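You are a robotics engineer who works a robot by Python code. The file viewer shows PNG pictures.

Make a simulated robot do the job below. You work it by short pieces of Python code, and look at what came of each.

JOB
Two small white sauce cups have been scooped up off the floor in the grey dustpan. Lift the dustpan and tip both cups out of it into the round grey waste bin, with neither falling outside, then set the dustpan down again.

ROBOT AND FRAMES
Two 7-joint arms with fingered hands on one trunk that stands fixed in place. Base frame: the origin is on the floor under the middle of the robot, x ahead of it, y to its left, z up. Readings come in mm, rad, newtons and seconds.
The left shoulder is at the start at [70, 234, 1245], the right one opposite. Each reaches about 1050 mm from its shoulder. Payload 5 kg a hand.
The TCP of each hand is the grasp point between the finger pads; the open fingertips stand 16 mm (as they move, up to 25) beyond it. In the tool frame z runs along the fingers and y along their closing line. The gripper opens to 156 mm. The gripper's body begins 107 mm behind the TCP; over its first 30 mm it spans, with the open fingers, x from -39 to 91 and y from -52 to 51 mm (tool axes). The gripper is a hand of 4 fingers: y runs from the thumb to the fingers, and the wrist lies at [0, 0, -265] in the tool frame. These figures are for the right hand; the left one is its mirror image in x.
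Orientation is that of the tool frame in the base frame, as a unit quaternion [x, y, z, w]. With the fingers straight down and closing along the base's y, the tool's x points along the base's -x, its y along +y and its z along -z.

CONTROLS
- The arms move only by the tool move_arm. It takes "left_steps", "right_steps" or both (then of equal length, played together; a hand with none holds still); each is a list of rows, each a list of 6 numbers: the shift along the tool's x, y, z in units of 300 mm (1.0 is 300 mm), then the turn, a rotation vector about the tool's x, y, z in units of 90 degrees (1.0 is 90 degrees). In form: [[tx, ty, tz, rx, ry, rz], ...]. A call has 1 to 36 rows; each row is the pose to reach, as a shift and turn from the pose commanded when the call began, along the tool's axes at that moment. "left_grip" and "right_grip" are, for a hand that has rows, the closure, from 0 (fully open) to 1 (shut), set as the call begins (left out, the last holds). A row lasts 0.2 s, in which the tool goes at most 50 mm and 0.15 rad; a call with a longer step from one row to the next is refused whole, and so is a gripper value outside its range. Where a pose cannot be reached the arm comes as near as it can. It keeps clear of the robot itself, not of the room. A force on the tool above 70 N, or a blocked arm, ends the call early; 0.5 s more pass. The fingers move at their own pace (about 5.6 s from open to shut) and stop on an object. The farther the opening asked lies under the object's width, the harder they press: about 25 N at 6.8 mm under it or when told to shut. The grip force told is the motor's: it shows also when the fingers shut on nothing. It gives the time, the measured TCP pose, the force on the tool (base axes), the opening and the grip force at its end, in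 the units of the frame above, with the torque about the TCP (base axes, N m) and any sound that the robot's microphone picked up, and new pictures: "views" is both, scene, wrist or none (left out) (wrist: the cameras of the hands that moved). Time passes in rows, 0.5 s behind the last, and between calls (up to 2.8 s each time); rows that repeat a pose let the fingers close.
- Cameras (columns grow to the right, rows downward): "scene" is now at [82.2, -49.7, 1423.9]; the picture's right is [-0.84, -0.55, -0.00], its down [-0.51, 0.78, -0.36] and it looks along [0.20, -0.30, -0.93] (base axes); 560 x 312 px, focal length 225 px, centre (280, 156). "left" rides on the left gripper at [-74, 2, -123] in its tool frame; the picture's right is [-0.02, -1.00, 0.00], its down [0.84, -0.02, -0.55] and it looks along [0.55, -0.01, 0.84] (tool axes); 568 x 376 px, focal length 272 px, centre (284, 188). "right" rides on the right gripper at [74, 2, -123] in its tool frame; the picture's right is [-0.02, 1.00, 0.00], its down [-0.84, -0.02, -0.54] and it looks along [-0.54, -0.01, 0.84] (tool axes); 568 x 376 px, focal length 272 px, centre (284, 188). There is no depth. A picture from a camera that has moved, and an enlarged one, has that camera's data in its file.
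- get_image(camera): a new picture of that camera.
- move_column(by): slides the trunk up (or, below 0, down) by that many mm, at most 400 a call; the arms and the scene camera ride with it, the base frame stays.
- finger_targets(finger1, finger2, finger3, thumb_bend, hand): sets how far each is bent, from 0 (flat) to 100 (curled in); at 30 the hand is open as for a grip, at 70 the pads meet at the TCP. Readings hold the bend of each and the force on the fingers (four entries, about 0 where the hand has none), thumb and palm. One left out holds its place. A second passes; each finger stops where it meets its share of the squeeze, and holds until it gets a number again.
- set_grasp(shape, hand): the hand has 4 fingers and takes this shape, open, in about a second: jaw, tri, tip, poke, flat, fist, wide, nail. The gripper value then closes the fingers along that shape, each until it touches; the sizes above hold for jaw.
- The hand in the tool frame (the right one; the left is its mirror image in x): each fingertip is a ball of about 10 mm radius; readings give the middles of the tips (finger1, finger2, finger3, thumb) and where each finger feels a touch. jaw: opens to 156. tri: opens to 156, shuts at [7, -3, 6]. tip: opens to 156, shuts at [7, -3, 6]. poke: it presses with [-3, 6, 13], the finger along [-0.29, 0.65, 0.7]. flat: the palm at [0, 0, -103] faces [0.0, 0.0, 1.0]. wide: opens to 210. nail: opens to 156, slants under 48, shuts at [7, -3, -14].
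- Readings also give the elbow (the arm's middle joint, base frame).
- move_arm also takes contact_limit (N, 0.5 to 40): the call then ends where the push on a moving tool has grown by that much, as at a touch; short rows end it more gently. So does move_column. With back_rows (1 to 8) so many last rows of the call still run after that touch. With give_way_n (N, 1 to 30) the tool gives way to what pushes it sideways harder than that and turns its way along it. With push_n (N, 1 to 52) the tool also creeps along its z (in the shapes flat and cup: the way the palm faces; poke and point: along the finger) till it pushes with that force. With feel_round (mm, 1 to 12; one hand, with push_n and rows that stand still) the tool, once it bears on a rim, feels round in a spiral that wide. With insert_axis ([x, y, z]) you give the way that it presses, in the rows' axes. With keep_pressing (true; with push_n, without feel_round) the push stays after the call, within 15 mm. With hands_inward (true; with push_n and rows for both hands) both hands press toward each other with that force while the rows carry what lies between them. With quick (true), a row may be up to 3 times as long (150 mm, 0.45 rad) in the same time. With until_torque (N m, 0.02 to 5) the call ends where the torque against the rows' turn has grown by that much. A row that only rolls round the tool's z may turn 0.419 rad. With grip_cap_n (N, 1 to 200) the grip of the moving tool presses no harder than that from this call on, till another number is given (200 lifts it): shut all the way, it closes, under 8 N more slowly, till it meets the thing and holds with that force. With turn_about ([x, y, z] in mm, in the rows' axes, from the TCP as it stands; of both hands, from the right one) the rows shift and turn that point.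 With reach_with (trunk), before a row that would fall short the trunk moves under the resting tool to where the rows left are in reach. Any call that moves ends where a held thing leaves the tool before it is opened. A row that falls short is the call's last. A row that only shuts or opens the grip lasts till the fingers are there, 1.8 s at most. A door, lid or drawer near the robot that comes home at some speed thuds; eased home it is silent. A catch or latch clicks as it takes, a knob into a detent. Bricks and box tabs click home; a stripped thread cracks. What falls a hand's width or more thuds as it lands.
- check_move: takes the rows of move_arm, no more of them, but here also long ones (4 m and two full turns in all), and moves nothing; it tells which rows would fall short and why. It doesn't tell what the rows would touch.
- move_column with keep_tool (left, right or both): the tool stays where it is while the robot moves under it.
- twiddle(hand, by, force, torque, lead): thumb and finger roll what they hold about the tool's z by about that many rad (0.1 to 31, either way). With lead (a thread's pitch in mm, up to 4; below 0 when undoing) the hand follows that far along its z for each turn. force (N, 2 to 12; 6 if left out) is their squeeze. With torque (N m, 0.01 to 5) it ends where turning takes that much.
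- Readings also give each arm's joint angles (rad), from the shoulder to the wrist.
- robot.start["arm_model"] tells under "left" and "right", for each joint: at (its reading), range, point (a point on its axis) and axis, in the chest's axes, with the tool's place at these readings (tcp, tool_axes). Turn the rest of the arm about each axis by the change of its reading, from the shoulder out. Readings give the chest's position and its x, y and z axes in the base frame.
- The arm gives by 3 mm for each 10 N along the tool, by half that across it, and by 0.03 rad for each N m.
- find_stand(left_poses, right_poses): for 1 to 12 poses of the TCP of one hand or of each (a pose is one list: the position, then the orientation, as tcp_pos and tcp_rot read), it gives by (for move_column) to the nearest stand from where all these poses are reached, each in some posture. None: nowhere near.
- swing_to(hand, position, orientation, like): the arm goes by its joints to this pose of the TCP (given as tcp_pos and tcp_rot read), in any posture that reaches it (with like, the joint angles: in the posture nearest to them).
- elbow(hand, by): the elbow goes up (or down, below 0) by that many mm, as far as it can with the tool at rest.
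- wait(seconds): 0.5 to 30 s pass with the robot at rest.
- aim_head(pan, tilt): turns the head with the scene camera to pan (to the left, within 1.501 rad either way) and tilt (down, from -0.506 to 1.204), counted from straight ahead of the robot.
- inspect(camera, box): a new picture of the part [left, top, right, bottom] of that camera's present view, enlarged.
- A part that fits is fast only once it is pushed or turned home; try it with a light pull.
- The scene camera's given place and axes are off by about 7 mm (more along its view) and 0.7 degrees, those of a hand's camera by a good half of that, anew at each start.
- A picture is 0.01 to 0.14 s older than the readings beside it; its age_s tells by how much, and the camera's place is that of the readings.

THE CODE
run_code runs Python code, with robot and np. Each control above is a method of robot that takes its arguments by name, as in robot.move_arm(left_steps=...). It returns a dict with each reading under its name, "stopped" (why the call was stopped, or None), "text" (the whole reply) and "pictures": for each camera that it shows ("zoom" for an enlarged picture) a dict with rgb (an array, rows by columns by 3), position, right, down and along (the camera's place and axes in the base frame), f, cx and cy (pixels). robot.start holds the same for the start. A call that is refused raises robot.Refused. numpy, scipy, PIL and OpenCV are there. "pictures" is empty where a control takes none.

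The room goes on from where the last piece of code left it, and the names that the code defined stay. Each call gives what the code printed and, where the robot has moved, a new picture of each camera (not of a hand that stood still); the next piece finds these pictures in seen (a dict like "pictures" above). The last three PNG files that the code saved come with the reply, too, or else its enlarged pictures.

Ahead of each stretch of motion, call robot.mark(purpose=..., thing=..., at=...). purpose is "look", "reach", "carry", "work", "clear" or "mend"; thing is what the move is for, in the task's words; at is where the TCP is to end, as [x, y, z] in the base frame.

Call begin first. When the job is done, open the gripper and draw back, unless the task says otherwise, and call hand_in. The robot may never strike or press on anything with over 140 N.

Request:
begin()

```text
The code runs in /workdir/runs/start0.
time: 0.0
left_tcp_pos: [451.3, -22.6, 616.4]
left_tcp_rot: [0.0, 1.0, 0.0, 0.0]
left_force: [0.4, 0.0, -0.2]
left_wrist_torque: [0.01, 0.01, 0.02]
left_grip_width: 155.8
left_gripper_force: 0.0
left_shape: jaw
left_bend: [30.0, 30.0, 30.0, 30.0]
left_finger forces: [0.0, 0.1, 0.0, 0.0, 0.1, 0.0]
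left_fingertips: [[-21.4, 87.5, 5.9], [22.0, 87.0, 6.6], [22.5, -87.7, 5.6], [-21.7, -88.2, 6.0]]
left_joint angles: [-0.068, -0.103, -0.642, 1.606, -0.122, -1.613, 2.204]
left_elbow: [69.5, 179.1, 897.4]
right_tcp_pos: [386.1, -585.1, 637.0]
right_tcp_rot: [-0.001, 1.0, 0.001, 0.0]
right_force: [0.2, 0.1, 0.4]
right_wrist_torque: [-0.01, 0.03, 0.0]
right_grip_width: 156.1
right_gripper_force: 0.1
right_shape: jaw
right_bend: [30.0, 30.0, 30.0, 30.0]
right_finger forces: [0.0, 0.0, 0.0, 0.1, 0.0, 0.0]
right_fingertips: [[22.3, 87.3, 6.0], [-21.5, 86.2, 5.7], [-22.6, -87.1, 6.0], [21.9, -86.9, 5.9]]
right_joint angles: [-0.663, 1.159, 0.084, 1.784, 1.066, -1.077, -1.389]
right_elbow: [10.3, -554.0, 1117.7]
trunk travel left (down, up): [-631.0, 309.0]
chest position: [0.6, -0.3, 1245.9]
chest axes: [[1.0, 0.0, -0.0001], [0.0, 1.0, 0.0003], [0.0001, -0.0003, 1.0]]
head pan, tilt: [-0.993, 1.201]
at 0 s; pictures: scene, right, left
```

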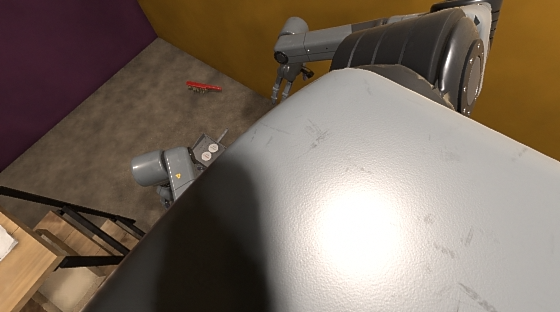

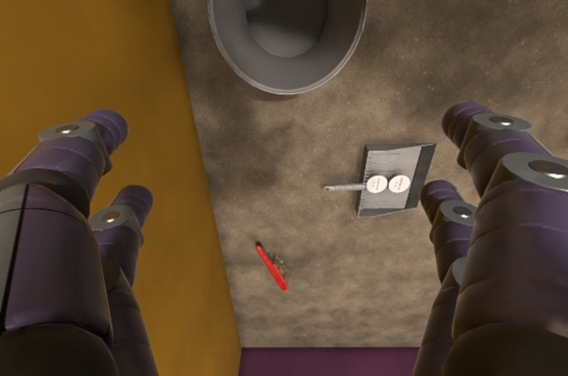

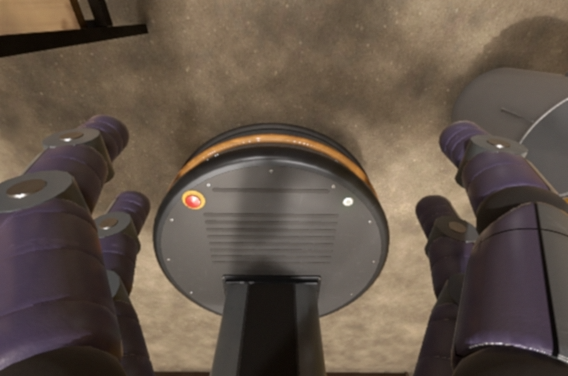

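```python
import numpy as np
from PIL import Image
s=robot.start
print(s.keys())
for k,p in s['pictures'].items():
    print(k,{a:b for a,b in p.items() if a!='rgb'})
print(s['arm_model'])
r=robot.inspect(camera='right',box=[310,130,450,230])
z1=r['pictures']['zoom']; print({a:b for a,b in z1.items() if a!='rgb'}, z1['rgb'].shape)
r=robot.inspect(camera='scene',box=[180,115,250,180])
z2=r['pictures']['zoom']; print({a:b for a,b in z2.items() if a!='rgb'}, z2['rgb'].shape)
r=robot.inspect(camera='right',box=[190,0,390,120])
z3=r['pictures']['zoom']; print({a:b for a,b in z3.items() if a!='rgb'}, z3['rgb'].shape)
```

```text
dict_keys(['stopped', 'text', 'time', 'left_tcp_pos', 'left_tcp_rot', 'left_force', 'left_wrist_torque', 'left_grip_width', 'left_gripper_force', 'left_shape', 'left_bend', 'left_finger forces', 'left_fingertips', 'left_joint angles', 'left_elbow', 'right_tcp_pos', 'right_tcp_rot', 'right_force', 'right_wrist_torque', 'right_grip_width', 'right_gripper_force', 'right_shape', 'right_bend', 'right_finger forces', 'right_fingertips', 'right_joint angles', 'right_elbow', 'trunk travel left (down, up)', 'chest position', 'chest axes', 'head pan, tilt', 'pictures', 'arm_model'])
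scene {'position': array([  82.2,  -49.7, 1423.9]), 'right': array([-8.379e-01, -5.459e-01, -1.000e-04]), 'down': array([-0.5088,  0.781 , -0.3621]), 'along': array([ 0.1977, -0.3034, -0.9321]), 'f': 225.2, 'cx': 280.0, 'cy': 156.0, 'age_s': 0.023}
right {'position': array([ 314.6, -584.3,  759.1]), 'right': array([2.360e-02, 9.997e-01, 3.000e-04]), 'down': array([ 0.839 , -0.02  ,  0.5439]), 'along': array([ 0.5438, -0.0126, -0.8392]), 'f': 272.2, 'cx': 284.0, 'cy': 188.0, 'age_s': 0.022}
left {'position': array([525.6, -20.2, 742.7]), 'right': array([ 0.0242, -0.9997, -0.001 ]), 'down': array([-0.8378, -0.0208,  0.5456]), 'along': array([-0.5455, -0.0123, -0.838 ]), 'f': 272.2, 'cx': 284.0, 'cy': 188.0, 'age_s': 0.037}
{'left': {'at': [-0.06842, -0.10245, -0.64211, 1.6064, -0.12252, -1.61286, 2.20418], 'range': [[-1.15192, 2.96706], [-0.40143, 2.56563], [-2.56563, 2.56563], [0.03491, 2.51327], [-2.86234, 2.86234], [-2.00713, 2.00713], [-3.00197, 3.00197]], 'point': [[69.9, 157.3, 0.0], [69.9, 233.9, 0.0], [62.8, 223.1, -104.6], [72.4, 178.3, -348.5], [180.0, 94.3, -375.4], [451.5, -21.1, -363.4], [451.5, -21.1, -418.4]], 'axis': [[0.0, -1.0, 0.0003], [0.9977, 0.0, -0.0682], [0.0679, 0.1025, 0.9924], [-0.5919, -0.7966, 0.1227], [-0.8051, 0.5917, -0.0419], [-0.5923, -0.8057, 0.0006], [0.0004, 0.0004, 1.0]], 'slides': [False, False, False, False, False, False, False], 'tcp': [451.4, -21.2, -628.0], 'tool_axes': [[-1.0, 0.0004, 0.0004], [0.0004, 1.0, -0.0004], [-0.0004, -0.0004, -1.0]]}, 'right': {'at': [-0.66288, 1.15803, 0.0843, 1.78303, 1.06622, -1.07774, -1.38928], 'range': [[-1.15192, 2.96706], [-0.40143, 2.56563], [-2.56563, 2.56563], [0.03491, 2.51327], [-2.86234, 2.86234], [-2.00713, 2.00713], [-3.00197, 3.00197]], 'point': [[69.9, -156.7, 0.1], [69.9, -233.3, 0.1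], [43.9, -329.8, -33.2], [10.5, -556.3, -129.0], [125.5, -564.3, -207.0], [386.8, -585.1, -343.0], [386.8, -585.2, -398.0]], 'axis': [[0.0, -1.0, 0.0003], [-0.7883, 0.0002, 0.6153], [-0.2468, -0.9161, -0.3159], [0.4953, -0.3995, 0.7714], [0.8662, 0.1598, -0.4734], [0.1818, -0.9833, 0.0007], [0.0001, -0.0007, -1.0]], 'slides': [False, False, False, False, False, False, False], 'tcp': [386.8, -585.3, -607.6], 'tool_axes': [[-1.0, -0.0012, -0.0001], [-0.0012, 1.0, -0.0007], [0.0001, -0.0007, -1.0]]}}
{'position': array([ 314.6, -584.3,  759.1]), 'right': array([2.360e-02, 9.997e-01, 3.000e-04]), 'down': array([ 0.839 , -0.02  ,  0.5439]), 'along': array([ 0.5438, -0.0126, -0.8392]), 'f': 1023.4, 'cx': -77.0, 'cy': 218.1, 'age_s': 0.022} (376, 568, 3)
{'position': array([  82.2,  -49.7, 1423.9]), 'right': array([-8.379e-01, -5.459e-01, -1.000e-04]), 'down': array([-0.5088,  0.781 , -0.3621]), 'along': array([ 0.1977, -0.3034, -0.9321]), 'f': 1080.8, 'cx': 592.0, 'cy': 196.8, 'age_s': 0.023} (312, 560, 3)
{'position': array([ 314.6, -584.3,  759.1]), 'right': array([2.360e-02, 9.997e-01, 3.000e-04]), 'down': array([ 0.839 , -0.02  ,  0.5439]), 'along': array([ 0.5438, -0.0126, -0.8392]), 'f': 773.0, 'cx': 267.0, 'cy': 533.9, 'age_s': 0.022} (376, 568, 3)
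at 0 s; pictures: 002_zoom.png, 003_zoom.png, 004_zoom.png
```

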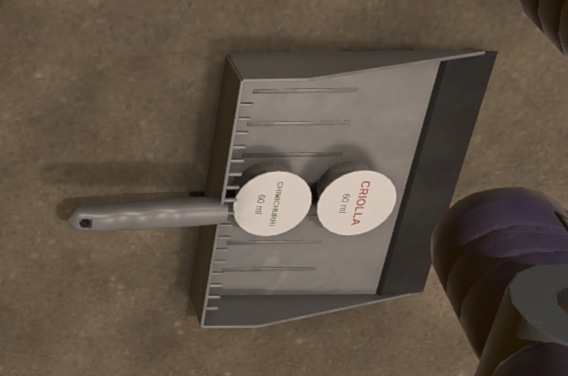

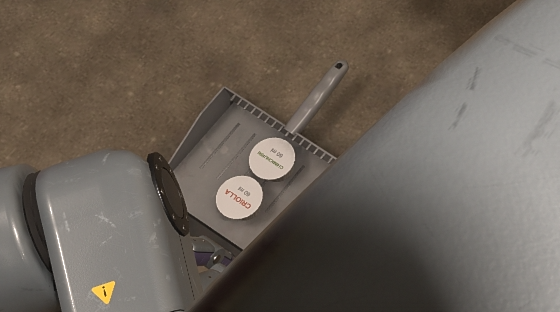

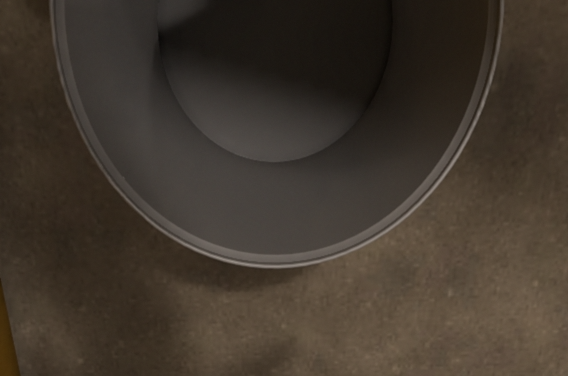

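```python
def ray(p,u,v):
    d=np.array(p['along'])+np.array(p['right'])*(u-p['cx'])/p['f']+np.array(p['down'])*(v-p['cy'])/p['f']
    return np.array(p['position']),d/np.linalg.norm(d)
def onz(p,u,v,z=0):
    o,d=ray(p,u,v); return o+d*(z-o[2])/d[2]
def tri(*obs):
    A=np.zeros((3,3));b=np.zeros(3);R=[]
    for p,u,v in obs:
        o,d=ray(p,u,v);M=np.eye(3)-np.outer(d,d);A+=M;b+=M@o;R.append((o,M))
    x=np.linalg.solve(A,b)
    return x.round(1),[round(float(np.linalg.norm(M@(x-o))),1) for o,M in R]
def proj(p,X):
    d=np.array(X)-p['position'];z=d@p['along']
    return np.array([p['cx']+p['f']*(d@p['right'])/z,p['cy']+p['f']*(d@p['down'])/z])
print('hole',tri((z1,86,222),(z2,339,66)))
print('cup1',tri((z1,272,203),(z2,272,159)))
print('cup2',tri((z1,356,203),(z2,239,198)))
print('backcorner',tri((z1,202,326),(z2,225,88)))
print('handle root',tri((z1,230,208),(z2,291,130)))
for n,(u,v) in dict(lipA=(497,52),lipB=(424,292),backA_bot=(226,55),backB_bot=(192,295)).items(): print(n,onz(z1,u,v,0).round())
r=robot.inspect(camera='left',box=[420,30,568,220])
z4=r['pictures']['zoom']
r=robot.inspect(camera='right',box=[315,165,385,210])
z5=r['pictures']['zoom']
r=robot.inspect(camera='scene',box=[200,122,240,150])
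z6=r['pictures']['zoom']
```

```text
hole (array([ 777.2, -462.7,   61.6]), [3.2, 3.2])
cup1 (array([ 778.4, -304. ,   36.4]), [3.1, 3.1])
cup2 (array([ 779.7, -233.9,   36.5]), [2.8, 2.8])
backcorner (array([ 898.2, -350.4,   48.9]), [2.7, 2.7])
handle root (array([ 769. , -347. ,   61.5]), [5.3, 5.3])
lipA [ 659. -133.    0.]
lipB [ 899. -133.   -0.]
backA_bot [ 657. -349.   -0.]
backB_bot [ 898. -348.    0.]
at 0 s; pictures: 005_zoom.png, 006_zoom.png, 007_zoom.png
```

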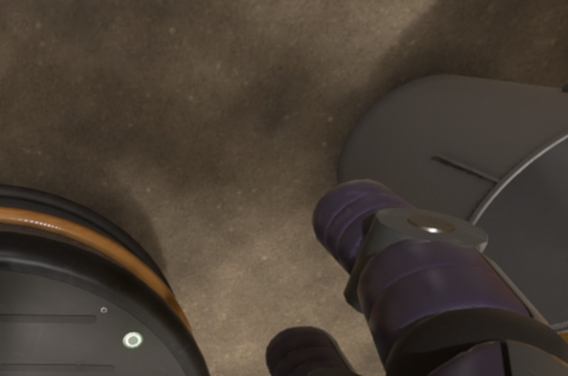

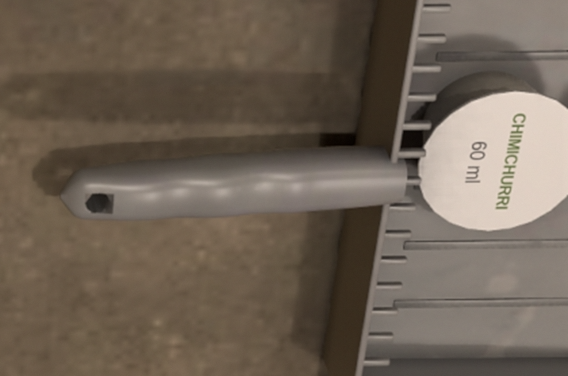

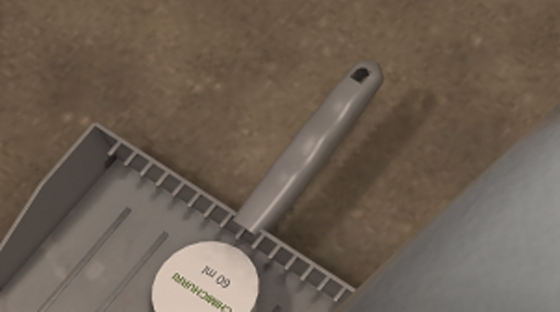

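```python
from scipy.optimize import least_squares
rimR=[(52,5),(57,70),(80,140),(130,209),(200,254),(278,267),(350,255),(420,212),(470,145),(496,70),(502,10)]
rimL=[(565,135),(530,155),(500,182),(472,222)]
for z in (200,250,280,300,330,360):
    P=np.array([onz(z3,u,v,z) for u,v in rimR])[:,:2]
    f=least_squares(lambda c:np.linalg.norm(P-c[:2],axis=1)-c[2],[300,-580,140])
    Q=np.array([onz(z4,u,v,z) for u,v in rimL])[:,:2]
    print(z,f.x.round(1),np.abs(f.fun).max().round(1),(np.linalg.norm(Q-f.x[:2],axis=1)-f.x[2]).round())
bot=[(160,40),(168,90),(200,135),(275,162),(340,140),(380,90),(391,30)]
P=np.array([onz(z3,u,v,5) for u,v in bot])[:,:2]
f=least_squares(lambda c:np.linalg.norm(P-c[:2],axis=1)-c[2],[300,-580,140]);print(f.x,f.fun.round(1))
R0=s['pictures']['right']
print('wall',[onz(R0,u,v).round() for u,v in [(172,5),(205,175),(240,345),(400,347)]])
print('brush',[onz(R0,u,v,20).round() for u,v in [(258,243),(286,290)]])
L0=s['pictures']['left']
print('base',[onz(L0,u,v,200).round() for u,v in [(270,150),(155,235),(388,240)]])
print('rack',[onz(L0,u,v,0).round() for u,v in [(147,30),(0,55)]])
S0=s['pictures']['scene']
print('rack',[onz(S0,u,v,0).round() for u,v in [(140,237),(125,253)]])
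Image.fromarray(R0['rgb']).resize((1136,752),Image.LANCZOS).save('a.png')
Image.fromarray(S0['rgb']).resize((1120,624),Image.LANCZOS).save('b.png')
```

```text
200 [ 318.7 -578.2  136.8] 2.5 [-60. -75. -87. -86.]
250 [ 318.4 -578.7  124.6] 2.2 [-20. -21. -24. -29.]
280 [ 318.1 -579.   117.3] 2.1 [12. 15. 13.  8.]
300 [ 318.  -579.3  112.4] 2.0 [34. 39. 39. 33.]
330 [ 317.8 -579.6  105. ] 1.9 [70. 76. 77. 71.]
360 [ 317.6 -579.9   97.7] 1.8 [107. 113. 114. 109.]
[ 316.9022794  -578.00337518   95.91727622] [-1.8  1.9  1.1 -2.  -0.2  1.6 -0.6]
wall [array([ 296., -843.,    0.]), array([ 751., -849.,   -0.]), array([1794., -853.,    0.]), array([1.835e+03, 1.000e+00, 0.000e+00])]
brush [array([1035., -698.,   20.]), array([1313., -599.,   20.])]
base [array([270.,   5., 200.]), array([ 13., 314., 200.]), array([  11., -315.,  200.])]
rack [array([480., 303.,   0.]), array([417., 680.,  -0.])]
rack [array([800., 375.,  -0.]), array([809., 485.,  -0.])]
at 0 s; pictures: a.png, b.png
```

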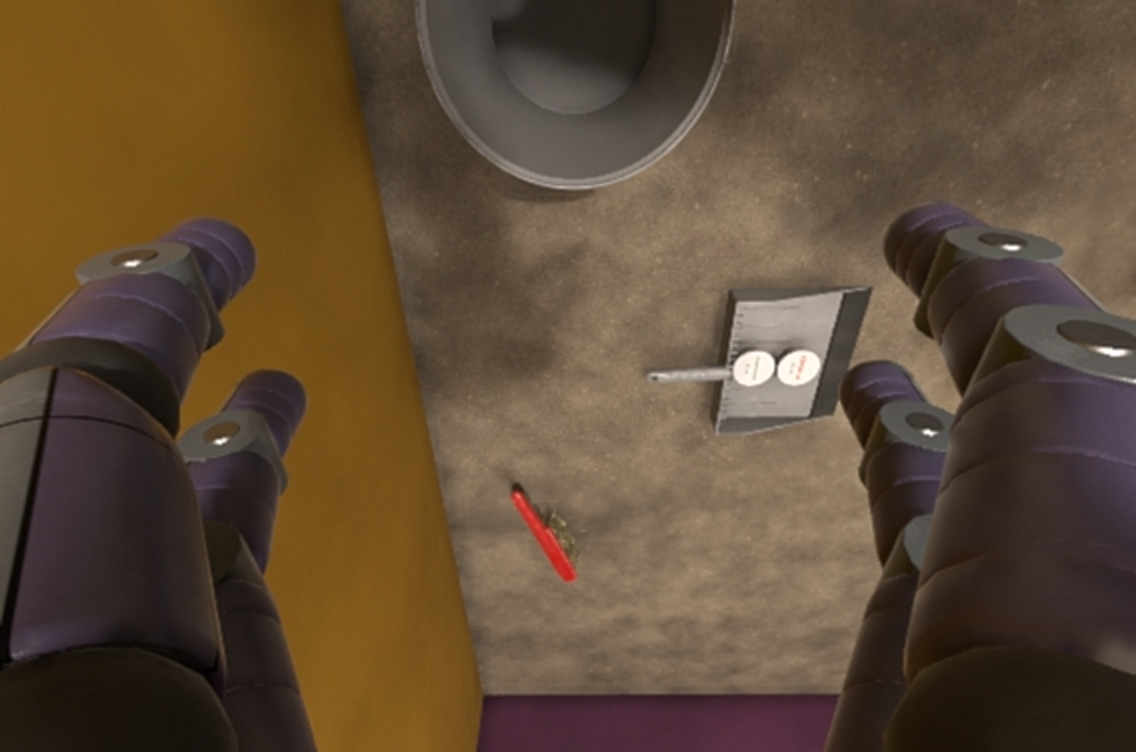

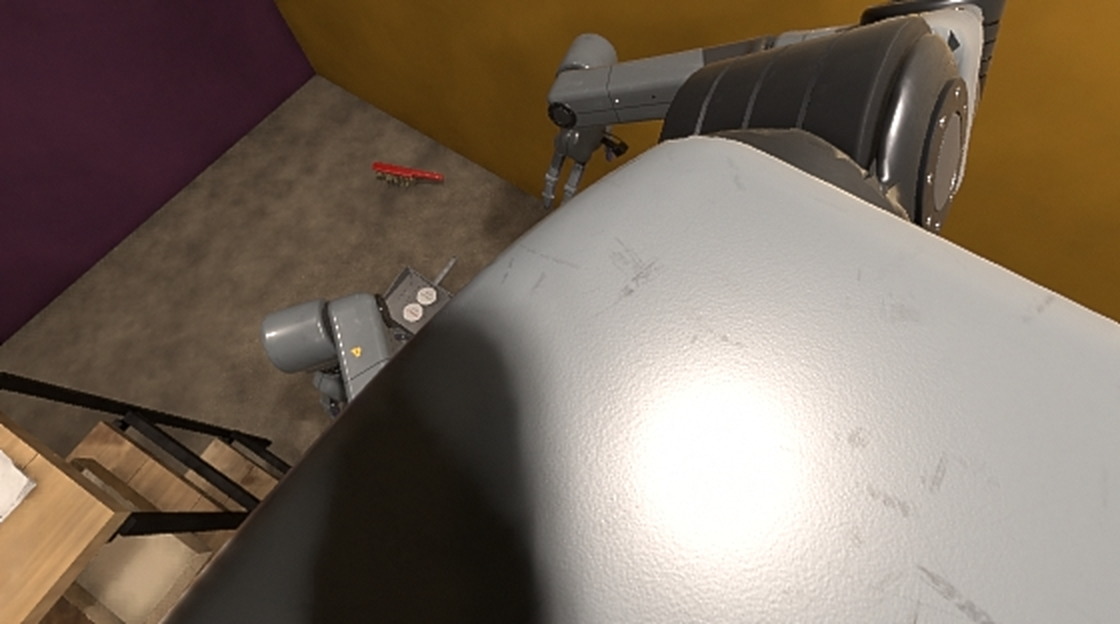

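```python
from scipy.spatial.transform import Rotation as Rot, Slerp
def Rz(a): return Rot.from_euler('z',a,degrees=True)
def Ry(a): return Rot.from_euler('y',a,degrees=True)
def Rx(a): return Rot.from_euler('x',a,degrees=True)
Rdown=Rot.from_quat([0,1,0,0])
def pose(p,R): return list(map(float,p))+list(map(float,R.as_quat()))
for tilt in (0,5,10,15,20,25,30):
    Rg=Ry(-tilt)*Rz(-90)*Rdown
    r=robot.find_stand(right_poses=[pose([778,-392,45],Rg)])
    print(tilt,Rg.as_matrix()[:,2].round(2),Rg.as_matrix()[:,0].round(2),r.get('text'))
print('tip',tri((z5,61,197),(z6,373,63)),'hole',tri((z5,99,203),(z6,360,74)),'root',tri((z5,407,185),(z6,245,226)))
print(z5['f'],z6['f'])
for v,u in [(0,421),(100,405),(250,380),(370,360)]: print(onz(z5,u,v,52).round())
```

```text
0 [ 0.  0. -1.] [-0.  1.  0.] by: None
5 [ 0.09  0.   -1.  ] [-0.  1. -0.] by: None
10 [ 0.17  0.   -0.98] [-0.  1. -0.] by: None
15 [ 0.26  0.   -0.97] [-0.  1. -0.] by: -600.0
20 [ 0.34 -0.   -0.94] [-0.  1. -0.] by: -600.0
25 [ 0.42  0.   -0.91] [-0.  1. -0.] by: -600.0
30 [ 0.5   0.   -0.87] [-0.  1. -0.] by: -600.0
tip (array([ 781.2, -476.2,   52.4]), [3.1, 3.1]) hole (array([ 778.6, -463.1,   61.3]), [3.2, 3.2]) root (array([ 775.6, -346. ,   57. ]), [2.8, 2.8])
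2208.5 2508.9
[ 696. -350.   52.]
[ 738. -350.   52.]
[ 805. -351.   52.]
[ 864. -351.   52.]
at 0 s; pictures: scene
```

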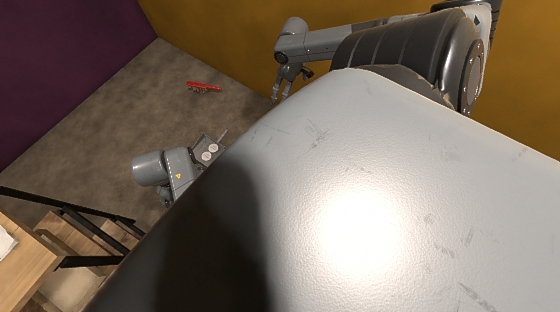

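```python
AM=s['arm_model']
def fk(q,hand='right',cz=1245.9):
    m=AM[hand];R=np.eye(3);t=np.zeros(3);pts=[]
    for i in range(7):
        a=np.array(m['axis'][i]);p=np.array(m['point'][i])
        pts.append(R@p+t)
        Ri=Rot.from_rotvec(a/np.linalg.norm(a)*(q[i]-m['at'][i])).as_matrix()
        t=R@(p-Ri@p)+t;R=R@Ri
    off=np.array([0,0,cz-1])
    return R@np.array(m['tcp'])+t+off,Rot.from_matrix(R@np.array(m['tool_axes']).T),np.array(pts)+off
def ik(p,R,q0,cz,hand='right',w=0.5):
    rg=np.array(AM[hand]['range']);q0=np.clip(q0,rg[:,0]+1e-3,rg[:,1]-1e-3)
    def f(q):
        a,b,_=fk(q,hand,cz);return np.r_[a-p,300*(b*R.inv()).as_rotvec(),w*(q-q0)]
    r=least_squares(f,q0,bounds=(rg[:,0],rg[:,1]));return r.x,np.linalg.norm(r.fun[:6])
q0=np.array(s['right_joint angles'])
print(fk(q0)[0])
for tilt in (10,12,15,18,20,25):
  for dz in (-560,-600,-625):
    Rg=Ry(-tilt)*Rz(-90)*Rdown
    q,e=ik(np.array([778,-392,48]),Rg,np.array([0.5,0.5,0.5,0.8,0.5,-1,0]),1246+dz)
    print(tilt,dz,q.round(2),round(e,1),fk(q,cz=1246+dz)[2][3].round())
```

```text
[ 387.21890228 -585.00192897  637.56282927]
10 -560 [ 0.86  0.14 -0.08  0.37  0.18 -1.06 -0.11] 0.0 [ 355. -279.  482.]
10 -600 [ 0.74  0.15 -0.04  0.67  0.15 -1.23 -0.09] 0.0 [ 329. -283.  410.]
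10 -625 [ 0.71  0.15 -0.04  0.77  0.16 -1.31 -0.08] 0.0 [ 321. -286.  378.]
12 -560 [ 0.77  0.14 -0.04  0.51  0.16 -1.08 -0.11] 0.0 [ 336. -280.  459.]
12 -600 [ 0.69  0.15 -0.03  0.74  0.16 -1.23 -0.09] 0.0 [ 317. -284.  398.]
12 -625 [ 0.67  0.16 -0.04  0.84  0.16 -1.3  -0.08] 0.0 [ 310. -287.  367.]
15 -560 [ 0.69  0.14 -0.02  0.64  0.15 -1.07 -0.11] 0.0 [ 316. -281.  437.]
15 -600 [ 0.63  0.15 -0.03  0.83  0.16 -1.2  -0.09] 0.0 [ 300. -285.  383.]
15 -625 [ 0.61  0.16 -0.03  0.92  0.17 -1.27 -0.08] 0.0 [ 295. -289.  354.]
18 -560 [ 0.62  0.14 -0.01  0.74  0.16 -1.05 -0.11] 0.0 [ 298. -282.  421.]
18 -600 [ 0.57  0.15 -0.02  0.91  0.17 -1.17 -0.09] 0.0 [ 285. -286.  371.]
18 -625 [ 0.55  0.16 -0.02  0.99  0.17 -1.24 -0.07] 0.0 [ 280. -290.  343.]
20 -560 [ 0.58  0.14 -0.01  0.79  0.16 -1.03 -0.11] 0.0 [ 288. -282.  412.]
20 -600 [ 0.54  0.15 -0.01  0.95  0.17 -1.15 -0.09] 0.0 [ 276. -287.  363.]
20 -625 [ 0.52  0.16 -0.02  1.03  0.18 -1.21 -0.07] 0.0 [ 271. -290.  336.]
25 -560 [ 0.5   0.14  0.01  0.9   0.17 -0.97 -0.11] 0.0 [ 264. -282.  395.]
25 -600 [ 0.46  0.15  0.    1.04  0.17 -1.08 -0.09] 0.0 [ 253. -287.  348.]
25 -625 [ 0.45  0.16 -0.    1.12  0.18 -1.14 -0.07] 0.0 [ 249. -291.  322.]
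at 0 s; pictures: none, as the robot has not moved
```

```python
def cur(r,h='right'): return np.array(r[h+'_tcp_pos'],float),Rot.from_quat(r[h+'_tcp_rot'])
def rows(p0,R0_,poses):
    out=[]
    for p,R in poses:
        out.append([float(v) for v in np.r_[R0_.inv().apply(np.array(p)-p0)/300,(R0_.inv()*R).as_rotvec()/(np.pi/2)]])
    return out
def ease(t): return t*t*(3-2*t)
def line(p0,Ra,p1,Rb,n):
    sl=Slerp([0,1],Rot.concatenate([Ra,Rb]))
    return [(p0+(np.array(p1)-p0)*ease(i/n),sl(ease(i/n))) for i in range(1,n+1)]
def maxstep(p0,Ra,poses):
    P=[(p0,Ra)]+poses
    return max(np.linalg.norm(a[0]-b[0]) for a,b in zip(P,P[1:])).round(1),round(max((a[1].inv()*b[1]).magnitude() for a,b in zip(P,P[1:])),3)
Rg=Ry(-15)*Rz(-90)*Rdown
G=np.array([778,-392,50.])
pre=G-Rg.apply([0,0,120])
pr,Rr=cur(s);pl,Rl=cur(s,'left')
PR=line(pr,Rr,pre+[0,0,580],Rg,18);PL=line(pl,Rl,[450,80,820],Rl,18)
print(maxstep(pr,Rr,PR))
print(robot.check_move(right_steps=rows(pr,Rr,PR),left_steps=rows(pl,Rl,PL))['text'])
LIP=np.array([778,-133,0.]);BIN=np.array([318,-579,270.])
for cz in (666,900):
  for yaw in (90,110):
    q=np.array([0.6,0.5,0.5,0.8,0.2,-1,0])
    for t in (0,25,50):
        M=Rz(yaw)*Rx(-t);lip=BIN+Rz(yaw).apply([0,-55,25])
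        p=lip+M.apply(G-LIP);q,e=ik(p,M*Rg,q,cz);J=fk(q,cz=cz)[2]
        print(cz,yaw,t,p.round(),q.round(2),round(e,1),J[3].round(),J[5].round())
```

```text
(np.float64(35.1), 0.132)
every row is in reach
left fingertips at the last pose, as now bent (base frame): [[472.0, 169.0, 815.0], [428.0, 169.0, 815.0], [428.0, -7.0, 815.0], [472.0, -7.0, 815.0]]
right fingertips at the last pose, as now bent (base frame): [[833.0, -370.0, 762.0], [833.0, -414.0, 763.0], [665.0, -414.0, 718.0], [665.0, -370.0, 717.0]]
666 90 0 [ 632. -579.  345.] [ 0.66  0.75 -0.02  1.24  0.92 -2.01 -1.69] 0.0 [ 254. -472.  482.] [ 632. -647.  601.]
666 90 25 [ 587. -579.  450.] [ 0.35  0.64  0.5   1.78  0.93 -2.01 -1.73] 0.0 [ 191. -456.  420.] [ 479. -647.  681.]
666 90 50 [ 501. -579.  526.] [ 0.25  0.4   0.92  2.16  1.03 -2.01 -1.9 ] 0.0 [ 166. -394.  366.] [ 305. -647.  690.]
666 110 0 [ 613. -472.  345.] [ 0.55  0.84 -0.19  1.54  1.17 -2.01 -1.7 ] 0.0 [ 223. -490.  477.] [ 637. -536.  601.]
666 110 25 [ 570. -487.  450.] [ 0.24  0.73  0.42  1.92  1.22 -2.01 -1.79] 0.0 [ 160. -477.  426.] [ 492. -588.  681.]
666 110 50 [ 490. -516.  526.] [ 0.1   0.52  0.92  2.14  1.42 -2.01 -1.96] 0.0 [ 120. -431.  377.] [ 330. -648.  690.]
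900 90 0 [ 632. -579.  345.] [ 0.65  0.51  0.08  0.76  0.59 -1.61 -1.99] 0.0 [ 280. -408.  676.] [ 632. -647.  601.]
900 90 25 [ 587. -579.  450.] [ 0.19  0.35  0.56  1.59  0.65 -1.69 -2.07] 0.0 [ 160. -371.  587.] [ 479. -647.  681.]
900 90 50 [ 501. -579.  526.] [ 0.01  0.1   0.94  2.    0.9  -1.66 -2.33] 0.0 [  92. -296.  553.] [ 305. -647.  690.]
900 110 0 [ 613. -472.  345.] [ 0.42  0.52 -0.09  1.17  0.74 -1.72 -2.02] 0.0 [ 225. -404.  633.] [ 637. -536.  601.]
900 110 25 [ 570. -487.  450.] [ 0.06  0.43  0.4   1.73  0.88 -1.73 -2.16] 0.0 [ 117. -393.  588.] [ 492. -588.  681.]
900 110 50 [ 490. -516.  526.] [-0.11  0.23  0.86  1.98  1.17 -1.76 -2.44] 0.0 [  55. -337.  562.] [ 330. -648.  690.]
at 0 s; pictures: scene
```

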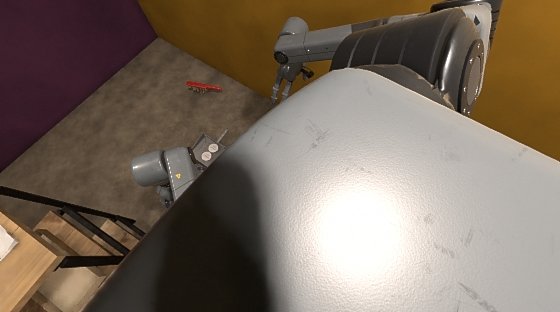

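```python
def show(r,h='right'):
    print('stopped:',r.get('stopped'),'t',r.get('time'))
    for k in ('tcp_pos','tcp_rot','force','wrist_torque','grip_width','gripper_force','finger forces','fingertips','joint angles','elbow'):
        print(' ',k,r.get(h+'_'+k))
    print('  chest',r.get('chest position'),'left',r.get('left_tcp_pos'),r.get('left_elbow'))
robot.mark(purpose='reach',thing='dustpan handle',at=[float(v) for v in G])
r=robot.move_arm(right_steps=rows(pr,Rr,PR),left_steps=rows(pl,Rl,PL),right_grip=0.5)
show(r)
r=robot.move_column(by=-400)
show(r)
```

```text
stopped: None t 5.4
  tcp_pos [748.9, -392.6, 745.7]
  tcp_rot [0.703, 0.699, 0.092, 0.094]
  force [-0.4, 0.1, 0.5]
  wrist_torque [-0.04, 0.0, 0.0]
  grip_width 77.6
  gripper_force 0.1
  finger forces [0.0, 0.0, 0.0, 0.1, 0.0, 0.1]
  fingertips [[22.4, 48.0, 5.9], [-21.2, 47.7, 5.9], [-22.1, -47.8, 5.5], [22.0, -48.2, 6.0]]
  joint angles [0.506, 0.511, -0.394, 1.326, 0.565, -1.405, 0.216]
  elbow [249.0, -393.0, 988.2]
  chest [0.7, -0.2, 1245.7] left [452.4, 81.7, 820.0] [194.8, 410.0, 963.0]
stopped: None t 10.8
  tcp_pos [749.3, -393.4, 346.0]
  tcp_rot [0.702, 0.7, 0.092, 0.094]
  force [-0.7, 1.0, 0.7]
  wrist_torque [0.05, -0.03, 0.02]
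  grip_width 77.6
  gripper_force 0.0
  finger forces [0.1, 0.0, 0.0, 0.1, 0.0, 0.0]
  fingertips [[22.4, 48.0, 5.9], [-21.2, 47.7, 5.9], [-22.1, -47.8, 5.5], [22.0, -48.2, 6.0]]
  joint angles [0.506, 0.51, -0.393, 1.325, 0.562, -1.405, 0.213]
  elbow [248.9, -394.3, 586.0]
  chest [0.5, -0.4, 844.9] left [451.3, 81.0, 419.5] [196.4, 410.6, 567.6]
at 11 s; pictures: scene, right, left
```

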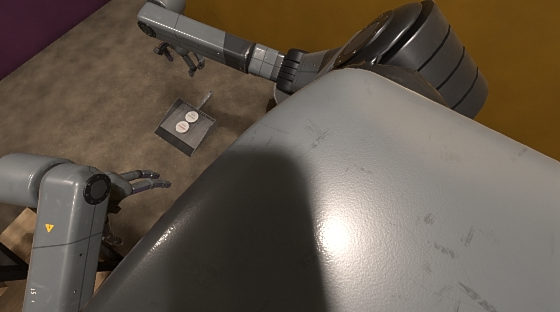

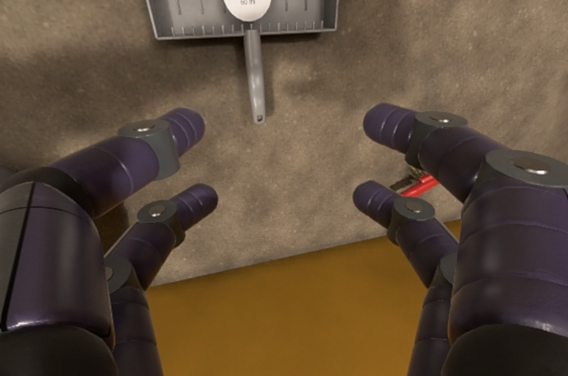

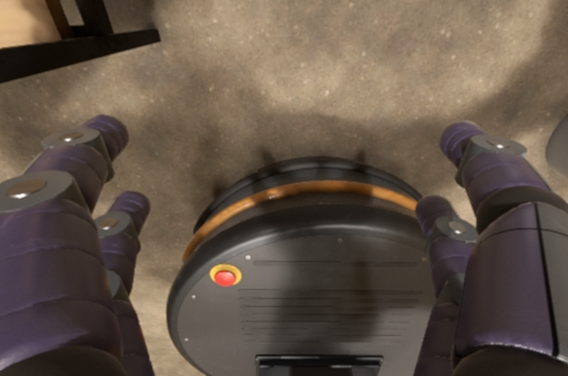

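```python
L1=seen['left'];S1=seen['scene'];R1=seen['right']
print('rack',tri((L0,147,33),(L1,160,40)),onz(L1,0,82).round())
z7=robot.inspect(camera='right',box=[170,10,340,130])['pictures']['zoom']
z8=robot.inspect(camera='scene',box=[130,85,250,160])['pictures']['zoom']
z9=robot.inspect(camera='scene',box=[0,160,200,312])['pictures']['zoom']
```

```text
rack (array([478.9, 285.1,  42.3]), [2.7, 2.7]) [399. 620.   0.]
at 11 s; pictures: 021_zoom.png, 022_zoom.png, 023_zoom.png
```

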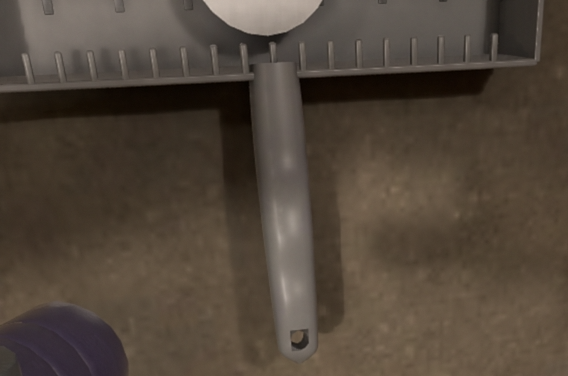

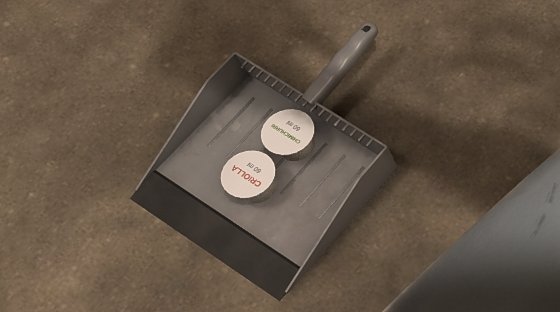

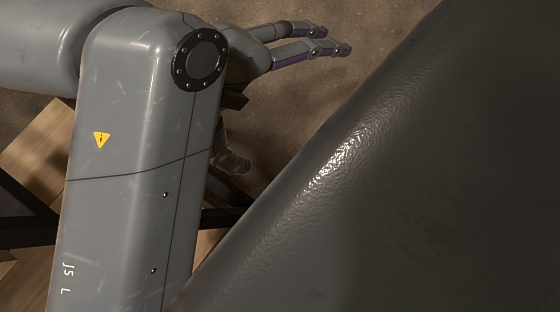

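```python
for z in (500,600,700,750,800): print(z,onz(S0,60,258,z).round(),onz(S0,15,311,z).round(),onz(S0,0,213,z).round())
print('hole',tri((z5,99,203),(z7,299,339)),tri((z5,99,203),(z7,299,339),(z8,367,29),(z6,360,74)))
print('root',tri((z5,407,185),(z7,274,63)),tri((z5,407,185),(z7,274,63),(z8,309,100),(z6,245,226)))
print('tip',tri((z5,61,197),(z7,299,361)))
print('corner far',tri((z1,202,326),(z7,538,63)),tri((z1,202,326),(z7,538,63),(z8,236,53),(z2,225,88)))
print('corner near',tri((z1,241,80),(z8,387,148)))
print('lip',tri((z1,497,52),(z8,279,301)),tri((z1,424,292),(z8,131,198)))
print('cups',tri((z1,272,203),(z8,287,131)),tri((z1,356,203),(z8,247,174)))
```

```text
500 [745. 442. 500.] [734. 636. 500.] [1085.  467.  500.]
600 [673. 389. 600.] [664. 562. 600.] [976. 412. 600.]
700 [601. 336. 700.] [593. 487. 700.] [868. 356. 700.]
750 [565. 309. 750.] [558. 450. 750.] [813. 328. 750.]
800 [530. 283. 800.] [522. 413. 800.] [759. 300. 800.]
hole (array([ 788.4, -461.4,   44.8]), [2.9, 2.9]) (array([ 785.3, -464.3,   52.4]), [5.3, 5.1, 4.6, 2.7])
root (array([ 789. , -340.1,   34.3]), [2.7, 2.7]) (array([ 782.3, -346. ,   48.9]), [5.2, 7.5, 5.8, 2.7])
tip (array([ 788.6, -475.2,   39.3]), [2.6, 2.6])
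corner far (array([ 916.8, -345. ,   27. ]), [4.2, 4.2]) (array([ 903.8, -350.4,   46.2]), [5.7, 8.1, 4.4, 2.1])
corner near (array([ 656. , -350.4,   50.5]), [1.2, 1.2])
lip (array([ 657.5, -136.7,    7.5]), [1.7, 1.7]) (array([ 892.6, -139.5,   12.2]), [2.2, 2.2])
cups (array([ 774.7, -305.3,   42.1]), [2.9, 2.9]) (array([ 776.7, -235.2,   40.8]), [2.6, 2.6])
at 11 s; pictures: none, as the robot has not moved
```

```python
robot.mark(purpose='reach',thing='dustpan handle',at=[float(v) for v in G])
r=robot.move_column(by=-180)
show(r); rpre=r
R2=robot.get_image(camera='right')['pictures']['right']
z10=robot.inspect(camera='right',box=[170,50,390,200])['pictures']['zoom']
S2=robot.get_image(camera='scene')['pictures']['scene']
c=proj(S2,[778,-290,30]);print(c)
z11=robot.inspect(camera='scene',box=[int(c[0]-65),int(c[1]-42),int(c[0]+65),int(c[1]+42)])['pictures']['zoom']
```

```text
stopped: None t 13.6
  tcp_pos [748.8, -392.7, 165.7]
  tcp_rot [0.702, 0.7, 0.093, 0.095]
  force [-0.3, -0.1, 0.0]
  wrist_torque [0.02, -0.01, -0.01]
  grip_width 77.6
  gripper_force 0.0
  finger forces [0.0, 0.0, 0.1, 0.0, 0.0, 0.0]
  fingertips [[22.4, 48.0, 5.9], [-21.2, 47.7, 5.9], [-22.1, -47.8, 5.5], [22.0, -48.2, 6.0]]
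  joint angles [0.506, 0.51, -0.394, 1.326, 0.564, -1.403, 0.215]
  elbow [247.1, -393.7, 409.9]
  chest [0.5, 0.6, 665.5] left [451.4, 81.2, 240.1] [195.0, 411.4, 388.1]
[175.05631444  98.59039881]
at 14 s; pictures: scene, right, left, 026_zoom.png, 028_zoom.png
```

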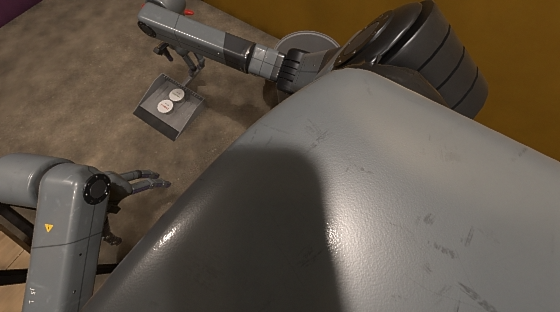

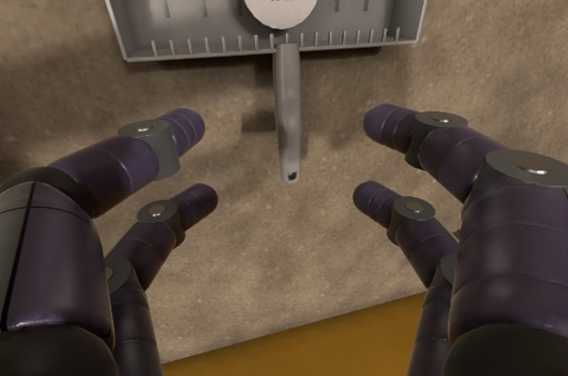

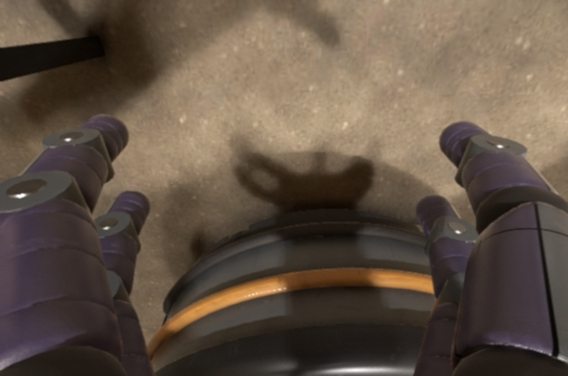

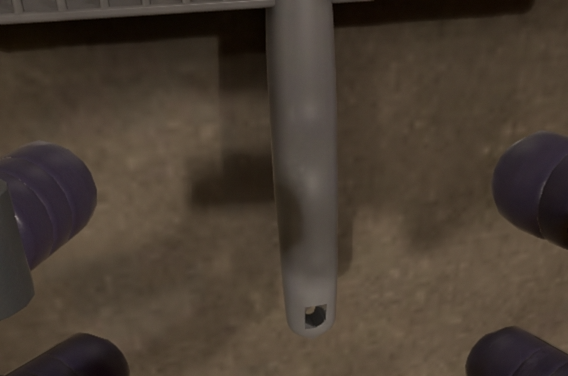

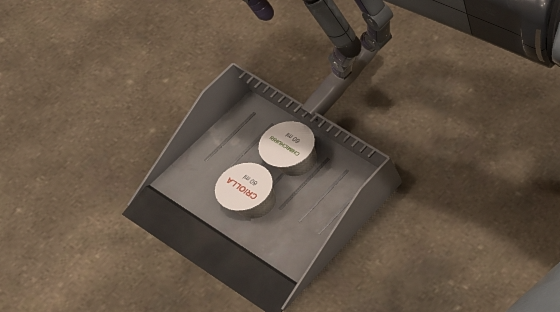

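```python
z12=robot.inspect(camera='right',box=[110,0,300,110])['pictures']['zoom']
z13=robot.inspect(camera='right',box=[260,0,440,110])['pictures']['zoom']
z14=robot.inspect(camera='scene',box=[255,22,365,100])['pictures']['zoom']
```

```text
at 14 s; pictures: 030_zoom.png, 031_zoom.png, 032_zoom.png
```

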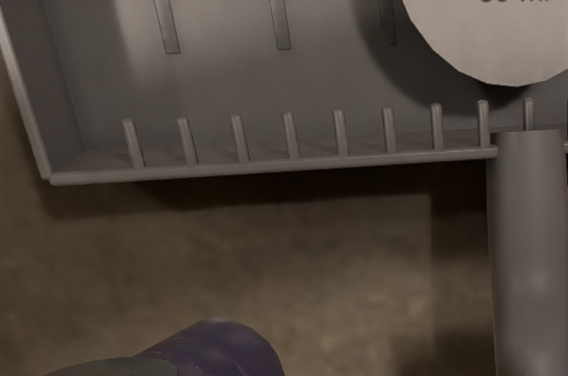

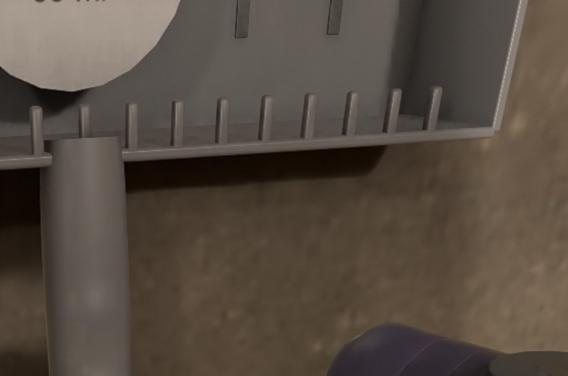

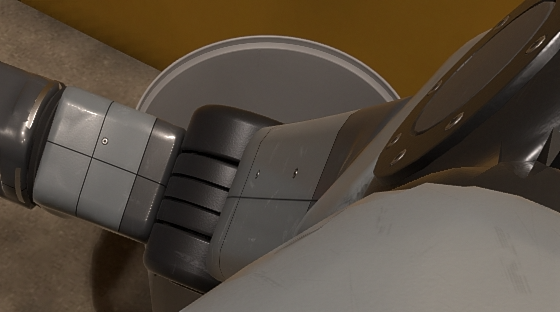

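```python
def corr(p,c):
    A=np.array([p['right'],p['down'],p['along']]).T
    B=A@Rot.from_rotvec(np.radians(c[3:6])).as_matrix()
    q=dict(p);q['position']=np.array(p['position'])+A@c[:3];q['right'],q['down'],q['along']=B.T;return q
OB={'hole':[('r',z5,99,203),('r',z7,299,339),('r',z10,315.5,316),('s',z8,367,29),('s',z6,360,74)],
'root':[('r',z5,407,185),('r',z7,274,63),('r',z13,83,138),('s',z8,309,100),('s',z6,245,226),('s',z11,310,110)],
'cfar':[('r',z1,202,326),('r',z7,538,63),('r',z13,496,132),('s',z8,236,53),('s',z2,225,88),('s',z11,233,64)],
'cnear':[('r',z1,241,80),('r',z12,49,180),('s',z8,387,148),('s',z11,389,158)],
'lipn':[('r',z1,497,52),('s',z8,279,301)],
'lipf':[('r',z1,424,292),('s',z8,131,198),('s',z11,122,214)],
'cup1':[('r',z1,272,203),('s',z2,272,159),('s',z8,287,131),('s',z11,286,144)],
'cup2':[('r',z1,356,203),('s',z2,239,198),('s',z8,247,174),('s',z11,243,186)],
'botn':[('r',z1,226,55),('s',z8,396,163),('s',z11,401,180)]}
names=list(OB)
def res(x):
    c={'r':x[:6],'s':x[6:12]};o=[x[:3]/2.5,x[3:6]/0.3,x[6:9]/5,x[9:12]/0.5]
    for i,n in enumerate(names):
        X=x[12+3*i:15+3*i]
        for k,p,u,v in OB[n]:
            pc=corr(p,c[k]);d=np.linalg.norm(X-pc['position'])
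            o.append((proj(pc,X)-[u,v])/p['f']*d/(0.8+0.0015*d))
        if n in('lipn','lipf','botn'): o.append([(X[2]-1)/1.0])
    return np.concatenate(o)
x0=np.r_[np.zeros(12),np.concatenate([tri(*[(p,u,v) for k,p,u,v in OB[n]])[0] for n in names])]
f=least_squares(res,x0);x=f.x;cr,cs=x[:6],x[6:12]
sd=np.sqrt(np.diag(np.linalg.inv(f.jac.T@f.jac)))
print(cr.round(2),cs.round(2),f.cost,len(f.fun))
for i,n in enumerate(names):print(n,x[12+3*i:15+3*i].round(1),sd[12+3*i:15+3*i].round(1))
print('tip',tri((corr(z5,cr),61,197),(corr(z7,cr),299,361),(corr(z10,cr),312,338)))
rimS=[(137,106),(165,68),(210,43),(265,35),(320,42),(370,66),(400,97)]
for z in (250,260,270,280,290):
    P=np.array([onz(corr(z3,cr),u,v,z) for u,v in rimR]+[onz(corr(z14,cs),u,v,z) for u,v in rimS])[:,:2]
    f=least_squares(lambda c:np.linalg.norm(P-c[:2],axis=1)-c[2],[300,-580,140]);print(z,f.x.round(1),np.abs(f.fun).max().round(1))
for (a,b,v) in [(267,334,30),(271,338,140),(279,338,250)]:
    A=onz(corr(z10,cr),a,v,44);B=onz(corr(z10,cr),b,v,44);print(((A+B)/2).round(1),np.linalg.norm(A-B).round(1))
for (u,a,b) in [(360,147,207),(260,152,213),(160,161,217)]:
    A=onz(corr(z5,cr),u,a,44);B=onz(corr(z5,cr),u,b,44);print(((A+B)/2).round(1),np.linalg.norm(A-B).round(1))
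```

```text
[-1.02  3.37  1.38 -0.29 -0.14 -0.05] [-2.21  1.67 -1.61  0.18 -0.02 -0.32] 8.571978784464898 89
hole [ 785.7 -464.6   58.5] [1.6 1.7 3.3]
root [ 784.8 -346.8   49.3] [1.9 1.5 3.3]
cfar [ 909.5 -351.6   44.9] [2.9 1.6 3.7]
cnear [ 664.1 -350.6   46.5] [1.6 1.7 2.7]
lipn [ 666.4 -135.5    0.9] [2.7 2.4 1. ]
lipf [ 907.2 -136.     1. ] [3.  2.3 1. ]
cup1 [ 787.3 -304.4   32.7] [3.2 2.  4.2]
cup2 [ 788.2 -233.9   32.7] [3.2 2.  4. ]
botn [ 665.6 -352.1    1. ] [2.2 2.  1. ]
tip (array([ 785.7, -478.4,   53.1]), [0.4, 0.3, 0.5])
250 [ 322.9 -586.2  129.4] 10.9
260 [ 323.  -583.7  124.8] 6.1
270 [ 323.1 -581.3  120.1] 2.1
280 [ 323.3 -579.1  115.6] 7.0
290 [ 323.6 -577.1  111. ] 13.0
[ 785.7 -360.2   44. ] 23.5
[ 786.3 -397.4   44. ] 25.7
[ 787.1 -442.    44. ] 25.0
[ 785.6 -362.5   44. ] 27.8
[ 787.3 -400.7   44. ] 28.3
[ 789.4 -439.1   44. ] 26.0
at 14 s; pictures: none, as the robot has not moved
```

```python
BIN=np.array([323,-581,270.])
Rg2=Rx(-5)*Ry(-15)*Rz(-90)*Rdown
G=np.array([786,-392,44.5])-Rg2.apply([0,0,2])
p0,Ra=cur(rpre)
P=line(p0,Ra,G,Rg2,8)
print(maxstep(p0,Ra,P),robot.check_move(right_steps=rows(p0,Ra,P))['text'])
robot.mark(purpose='reach',thing='dustpan handle',at=[float(v) for v in G])
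r=robot.move_arm(right_steps=rows(p0,Ra,P),right_grip=0.68,views='wrist')
show(r);rg=r
c=proj(S2,G);robot.inspect(camera='scene',box=[int(c[0]-45),int(c[1]-28),int(c[0]+45),int(c[1]+28)])
```

```text
(np.float64(22.9), 0.016) every row is in reach
right fingertips at the last pose, as now bent (base frame): [[833.0, -369.0, 52.0], [833.0, -413.0, 56.0], [740.0, -415.0, 32.0], [740.0, -371.0, 28.0]]
stopped: None t 15.6
  tcp_pos [784.7, -390.1, 47.2]
  tcp_rot [0.695, 0.707, 0.06, 0.121]
  force [-0.9, 0.1, -0.1]
  wrist_torque [0.01, -0.03, 0.0]
  grip_width 49.6
  gripper_force 0.0
  finger forces [0.1, 0.1, 0.0, 0.0, 0.0, 0.0]
  fingertips [[22.5, 33.8, 6.2], [-22.3, 34.1, 5.5], [-22.5, -34.1, 6.0], [22.1, -34.0, 5.3]]
  joint angles [0.681, 0.335, -0.557, 0.784, 0.471, -1.087, 0.152]
  elbow [304.2, -331.3, 418.6]
  chest [0.4, 0.7, 665.4] left [451.3, 81.2, 239.7] [195.0, 411.4, 388.1]
at 16 s; pictures: scene, right, 035_zoom.png
```

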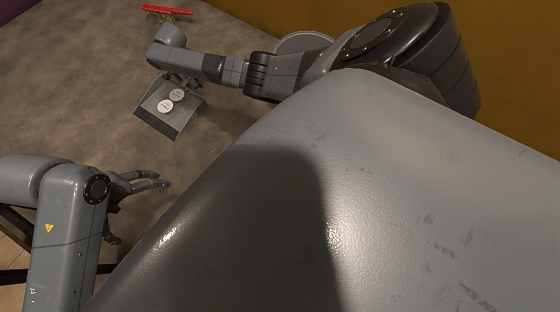

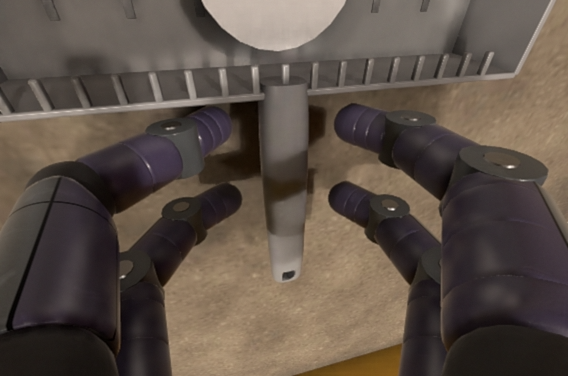

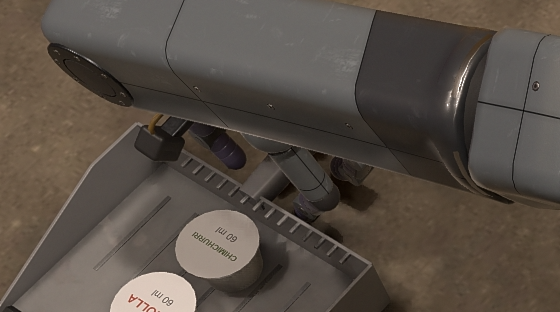

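```python
R3=seen['right']
OB['hole'].append(('r',R3,288.5,274.5));OB['root'].append(('r',R3,285.5,85));OB['cfar'].append(('r',R3,514,75))
f=least_squares(res,x);x=f.x;cr,cs=x[:6],x[6:12]
sd=np.sqrt(np.diag(np.linalg.inv(f.jac.T@f.jac)))
print(cr.round(2),cs.round(2),f.cost,len(f.fun))
pg,Rgm=cur(rg)
for i,n in enumerate(names):print(n,x[12+3*i:15+3*i].round(1),sd[12+3*i:15+3*i].round(1),Rgm.inv().apply(x[12+3*i:15+3*i]-pg).round(1))
import cv2
im=cv2.resize(R3['rgb'],None,fx=2,fy=2,interpolation=cv2.INTER_CUBIC).copy()
for t in rg['right_fingertips']:
    X=pg+Rgm.apply(t);pc=corr(R3,cr);u=proj(pc,X);rad=10*pc['f']/((X-pc['position'])@pc['along'])
    cv2.circle(im,(int(2*u[0]),int(2*u[1])),int(2*rad),(0,255,0),1)
Image.fromarray(im).save('a.png')
```

```text
[ 0.37  2.91  1.25 -0.45 -0.23 -0.23] [-2.54  1.04 -2.38  0.19 -0.01 -0.3 ] 11.445522483651423 95
hole [ 785.2 -464.2   61.5] [1.4 1.6 2.2] [-75.1   2.1  -7.5]
root [ 784.5 -347.3   51.6] [1.8 1.4 2.8] [42.3  2.1 -7.9]
cfar [ 907.8 -352.2   48.1] [2.3 1.6 2.5] [ 37.  120.3  27.3]
cnear [ 664.7 -351.    47.2] [1.6 1.5 2.7] [  39.7 -114.9  -33.7]
lipn [ 667.2 -136.2    0.9] [2.7 2.3 1. ] [ 257.7 -118.3   -6.4]
lipf [ 908.2 -136.4    1.1] [2.9 2.2 1. ] [256.  114.9  54.7]
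cup1 [ 787.5 -304.9   34.1] [3.2 1.9 4.1] [86.   1.8  6.3]
cup2 [ 788.5 -234.5   33.9] [3.2 1.9 3.9] [156.1   4.6   0.8]
botn [ 666.7 -352.8    1.1] [2.1 1.9 1. ] [  41.9 -124.8   11.3]
at 16 s; pictures: a.png
```

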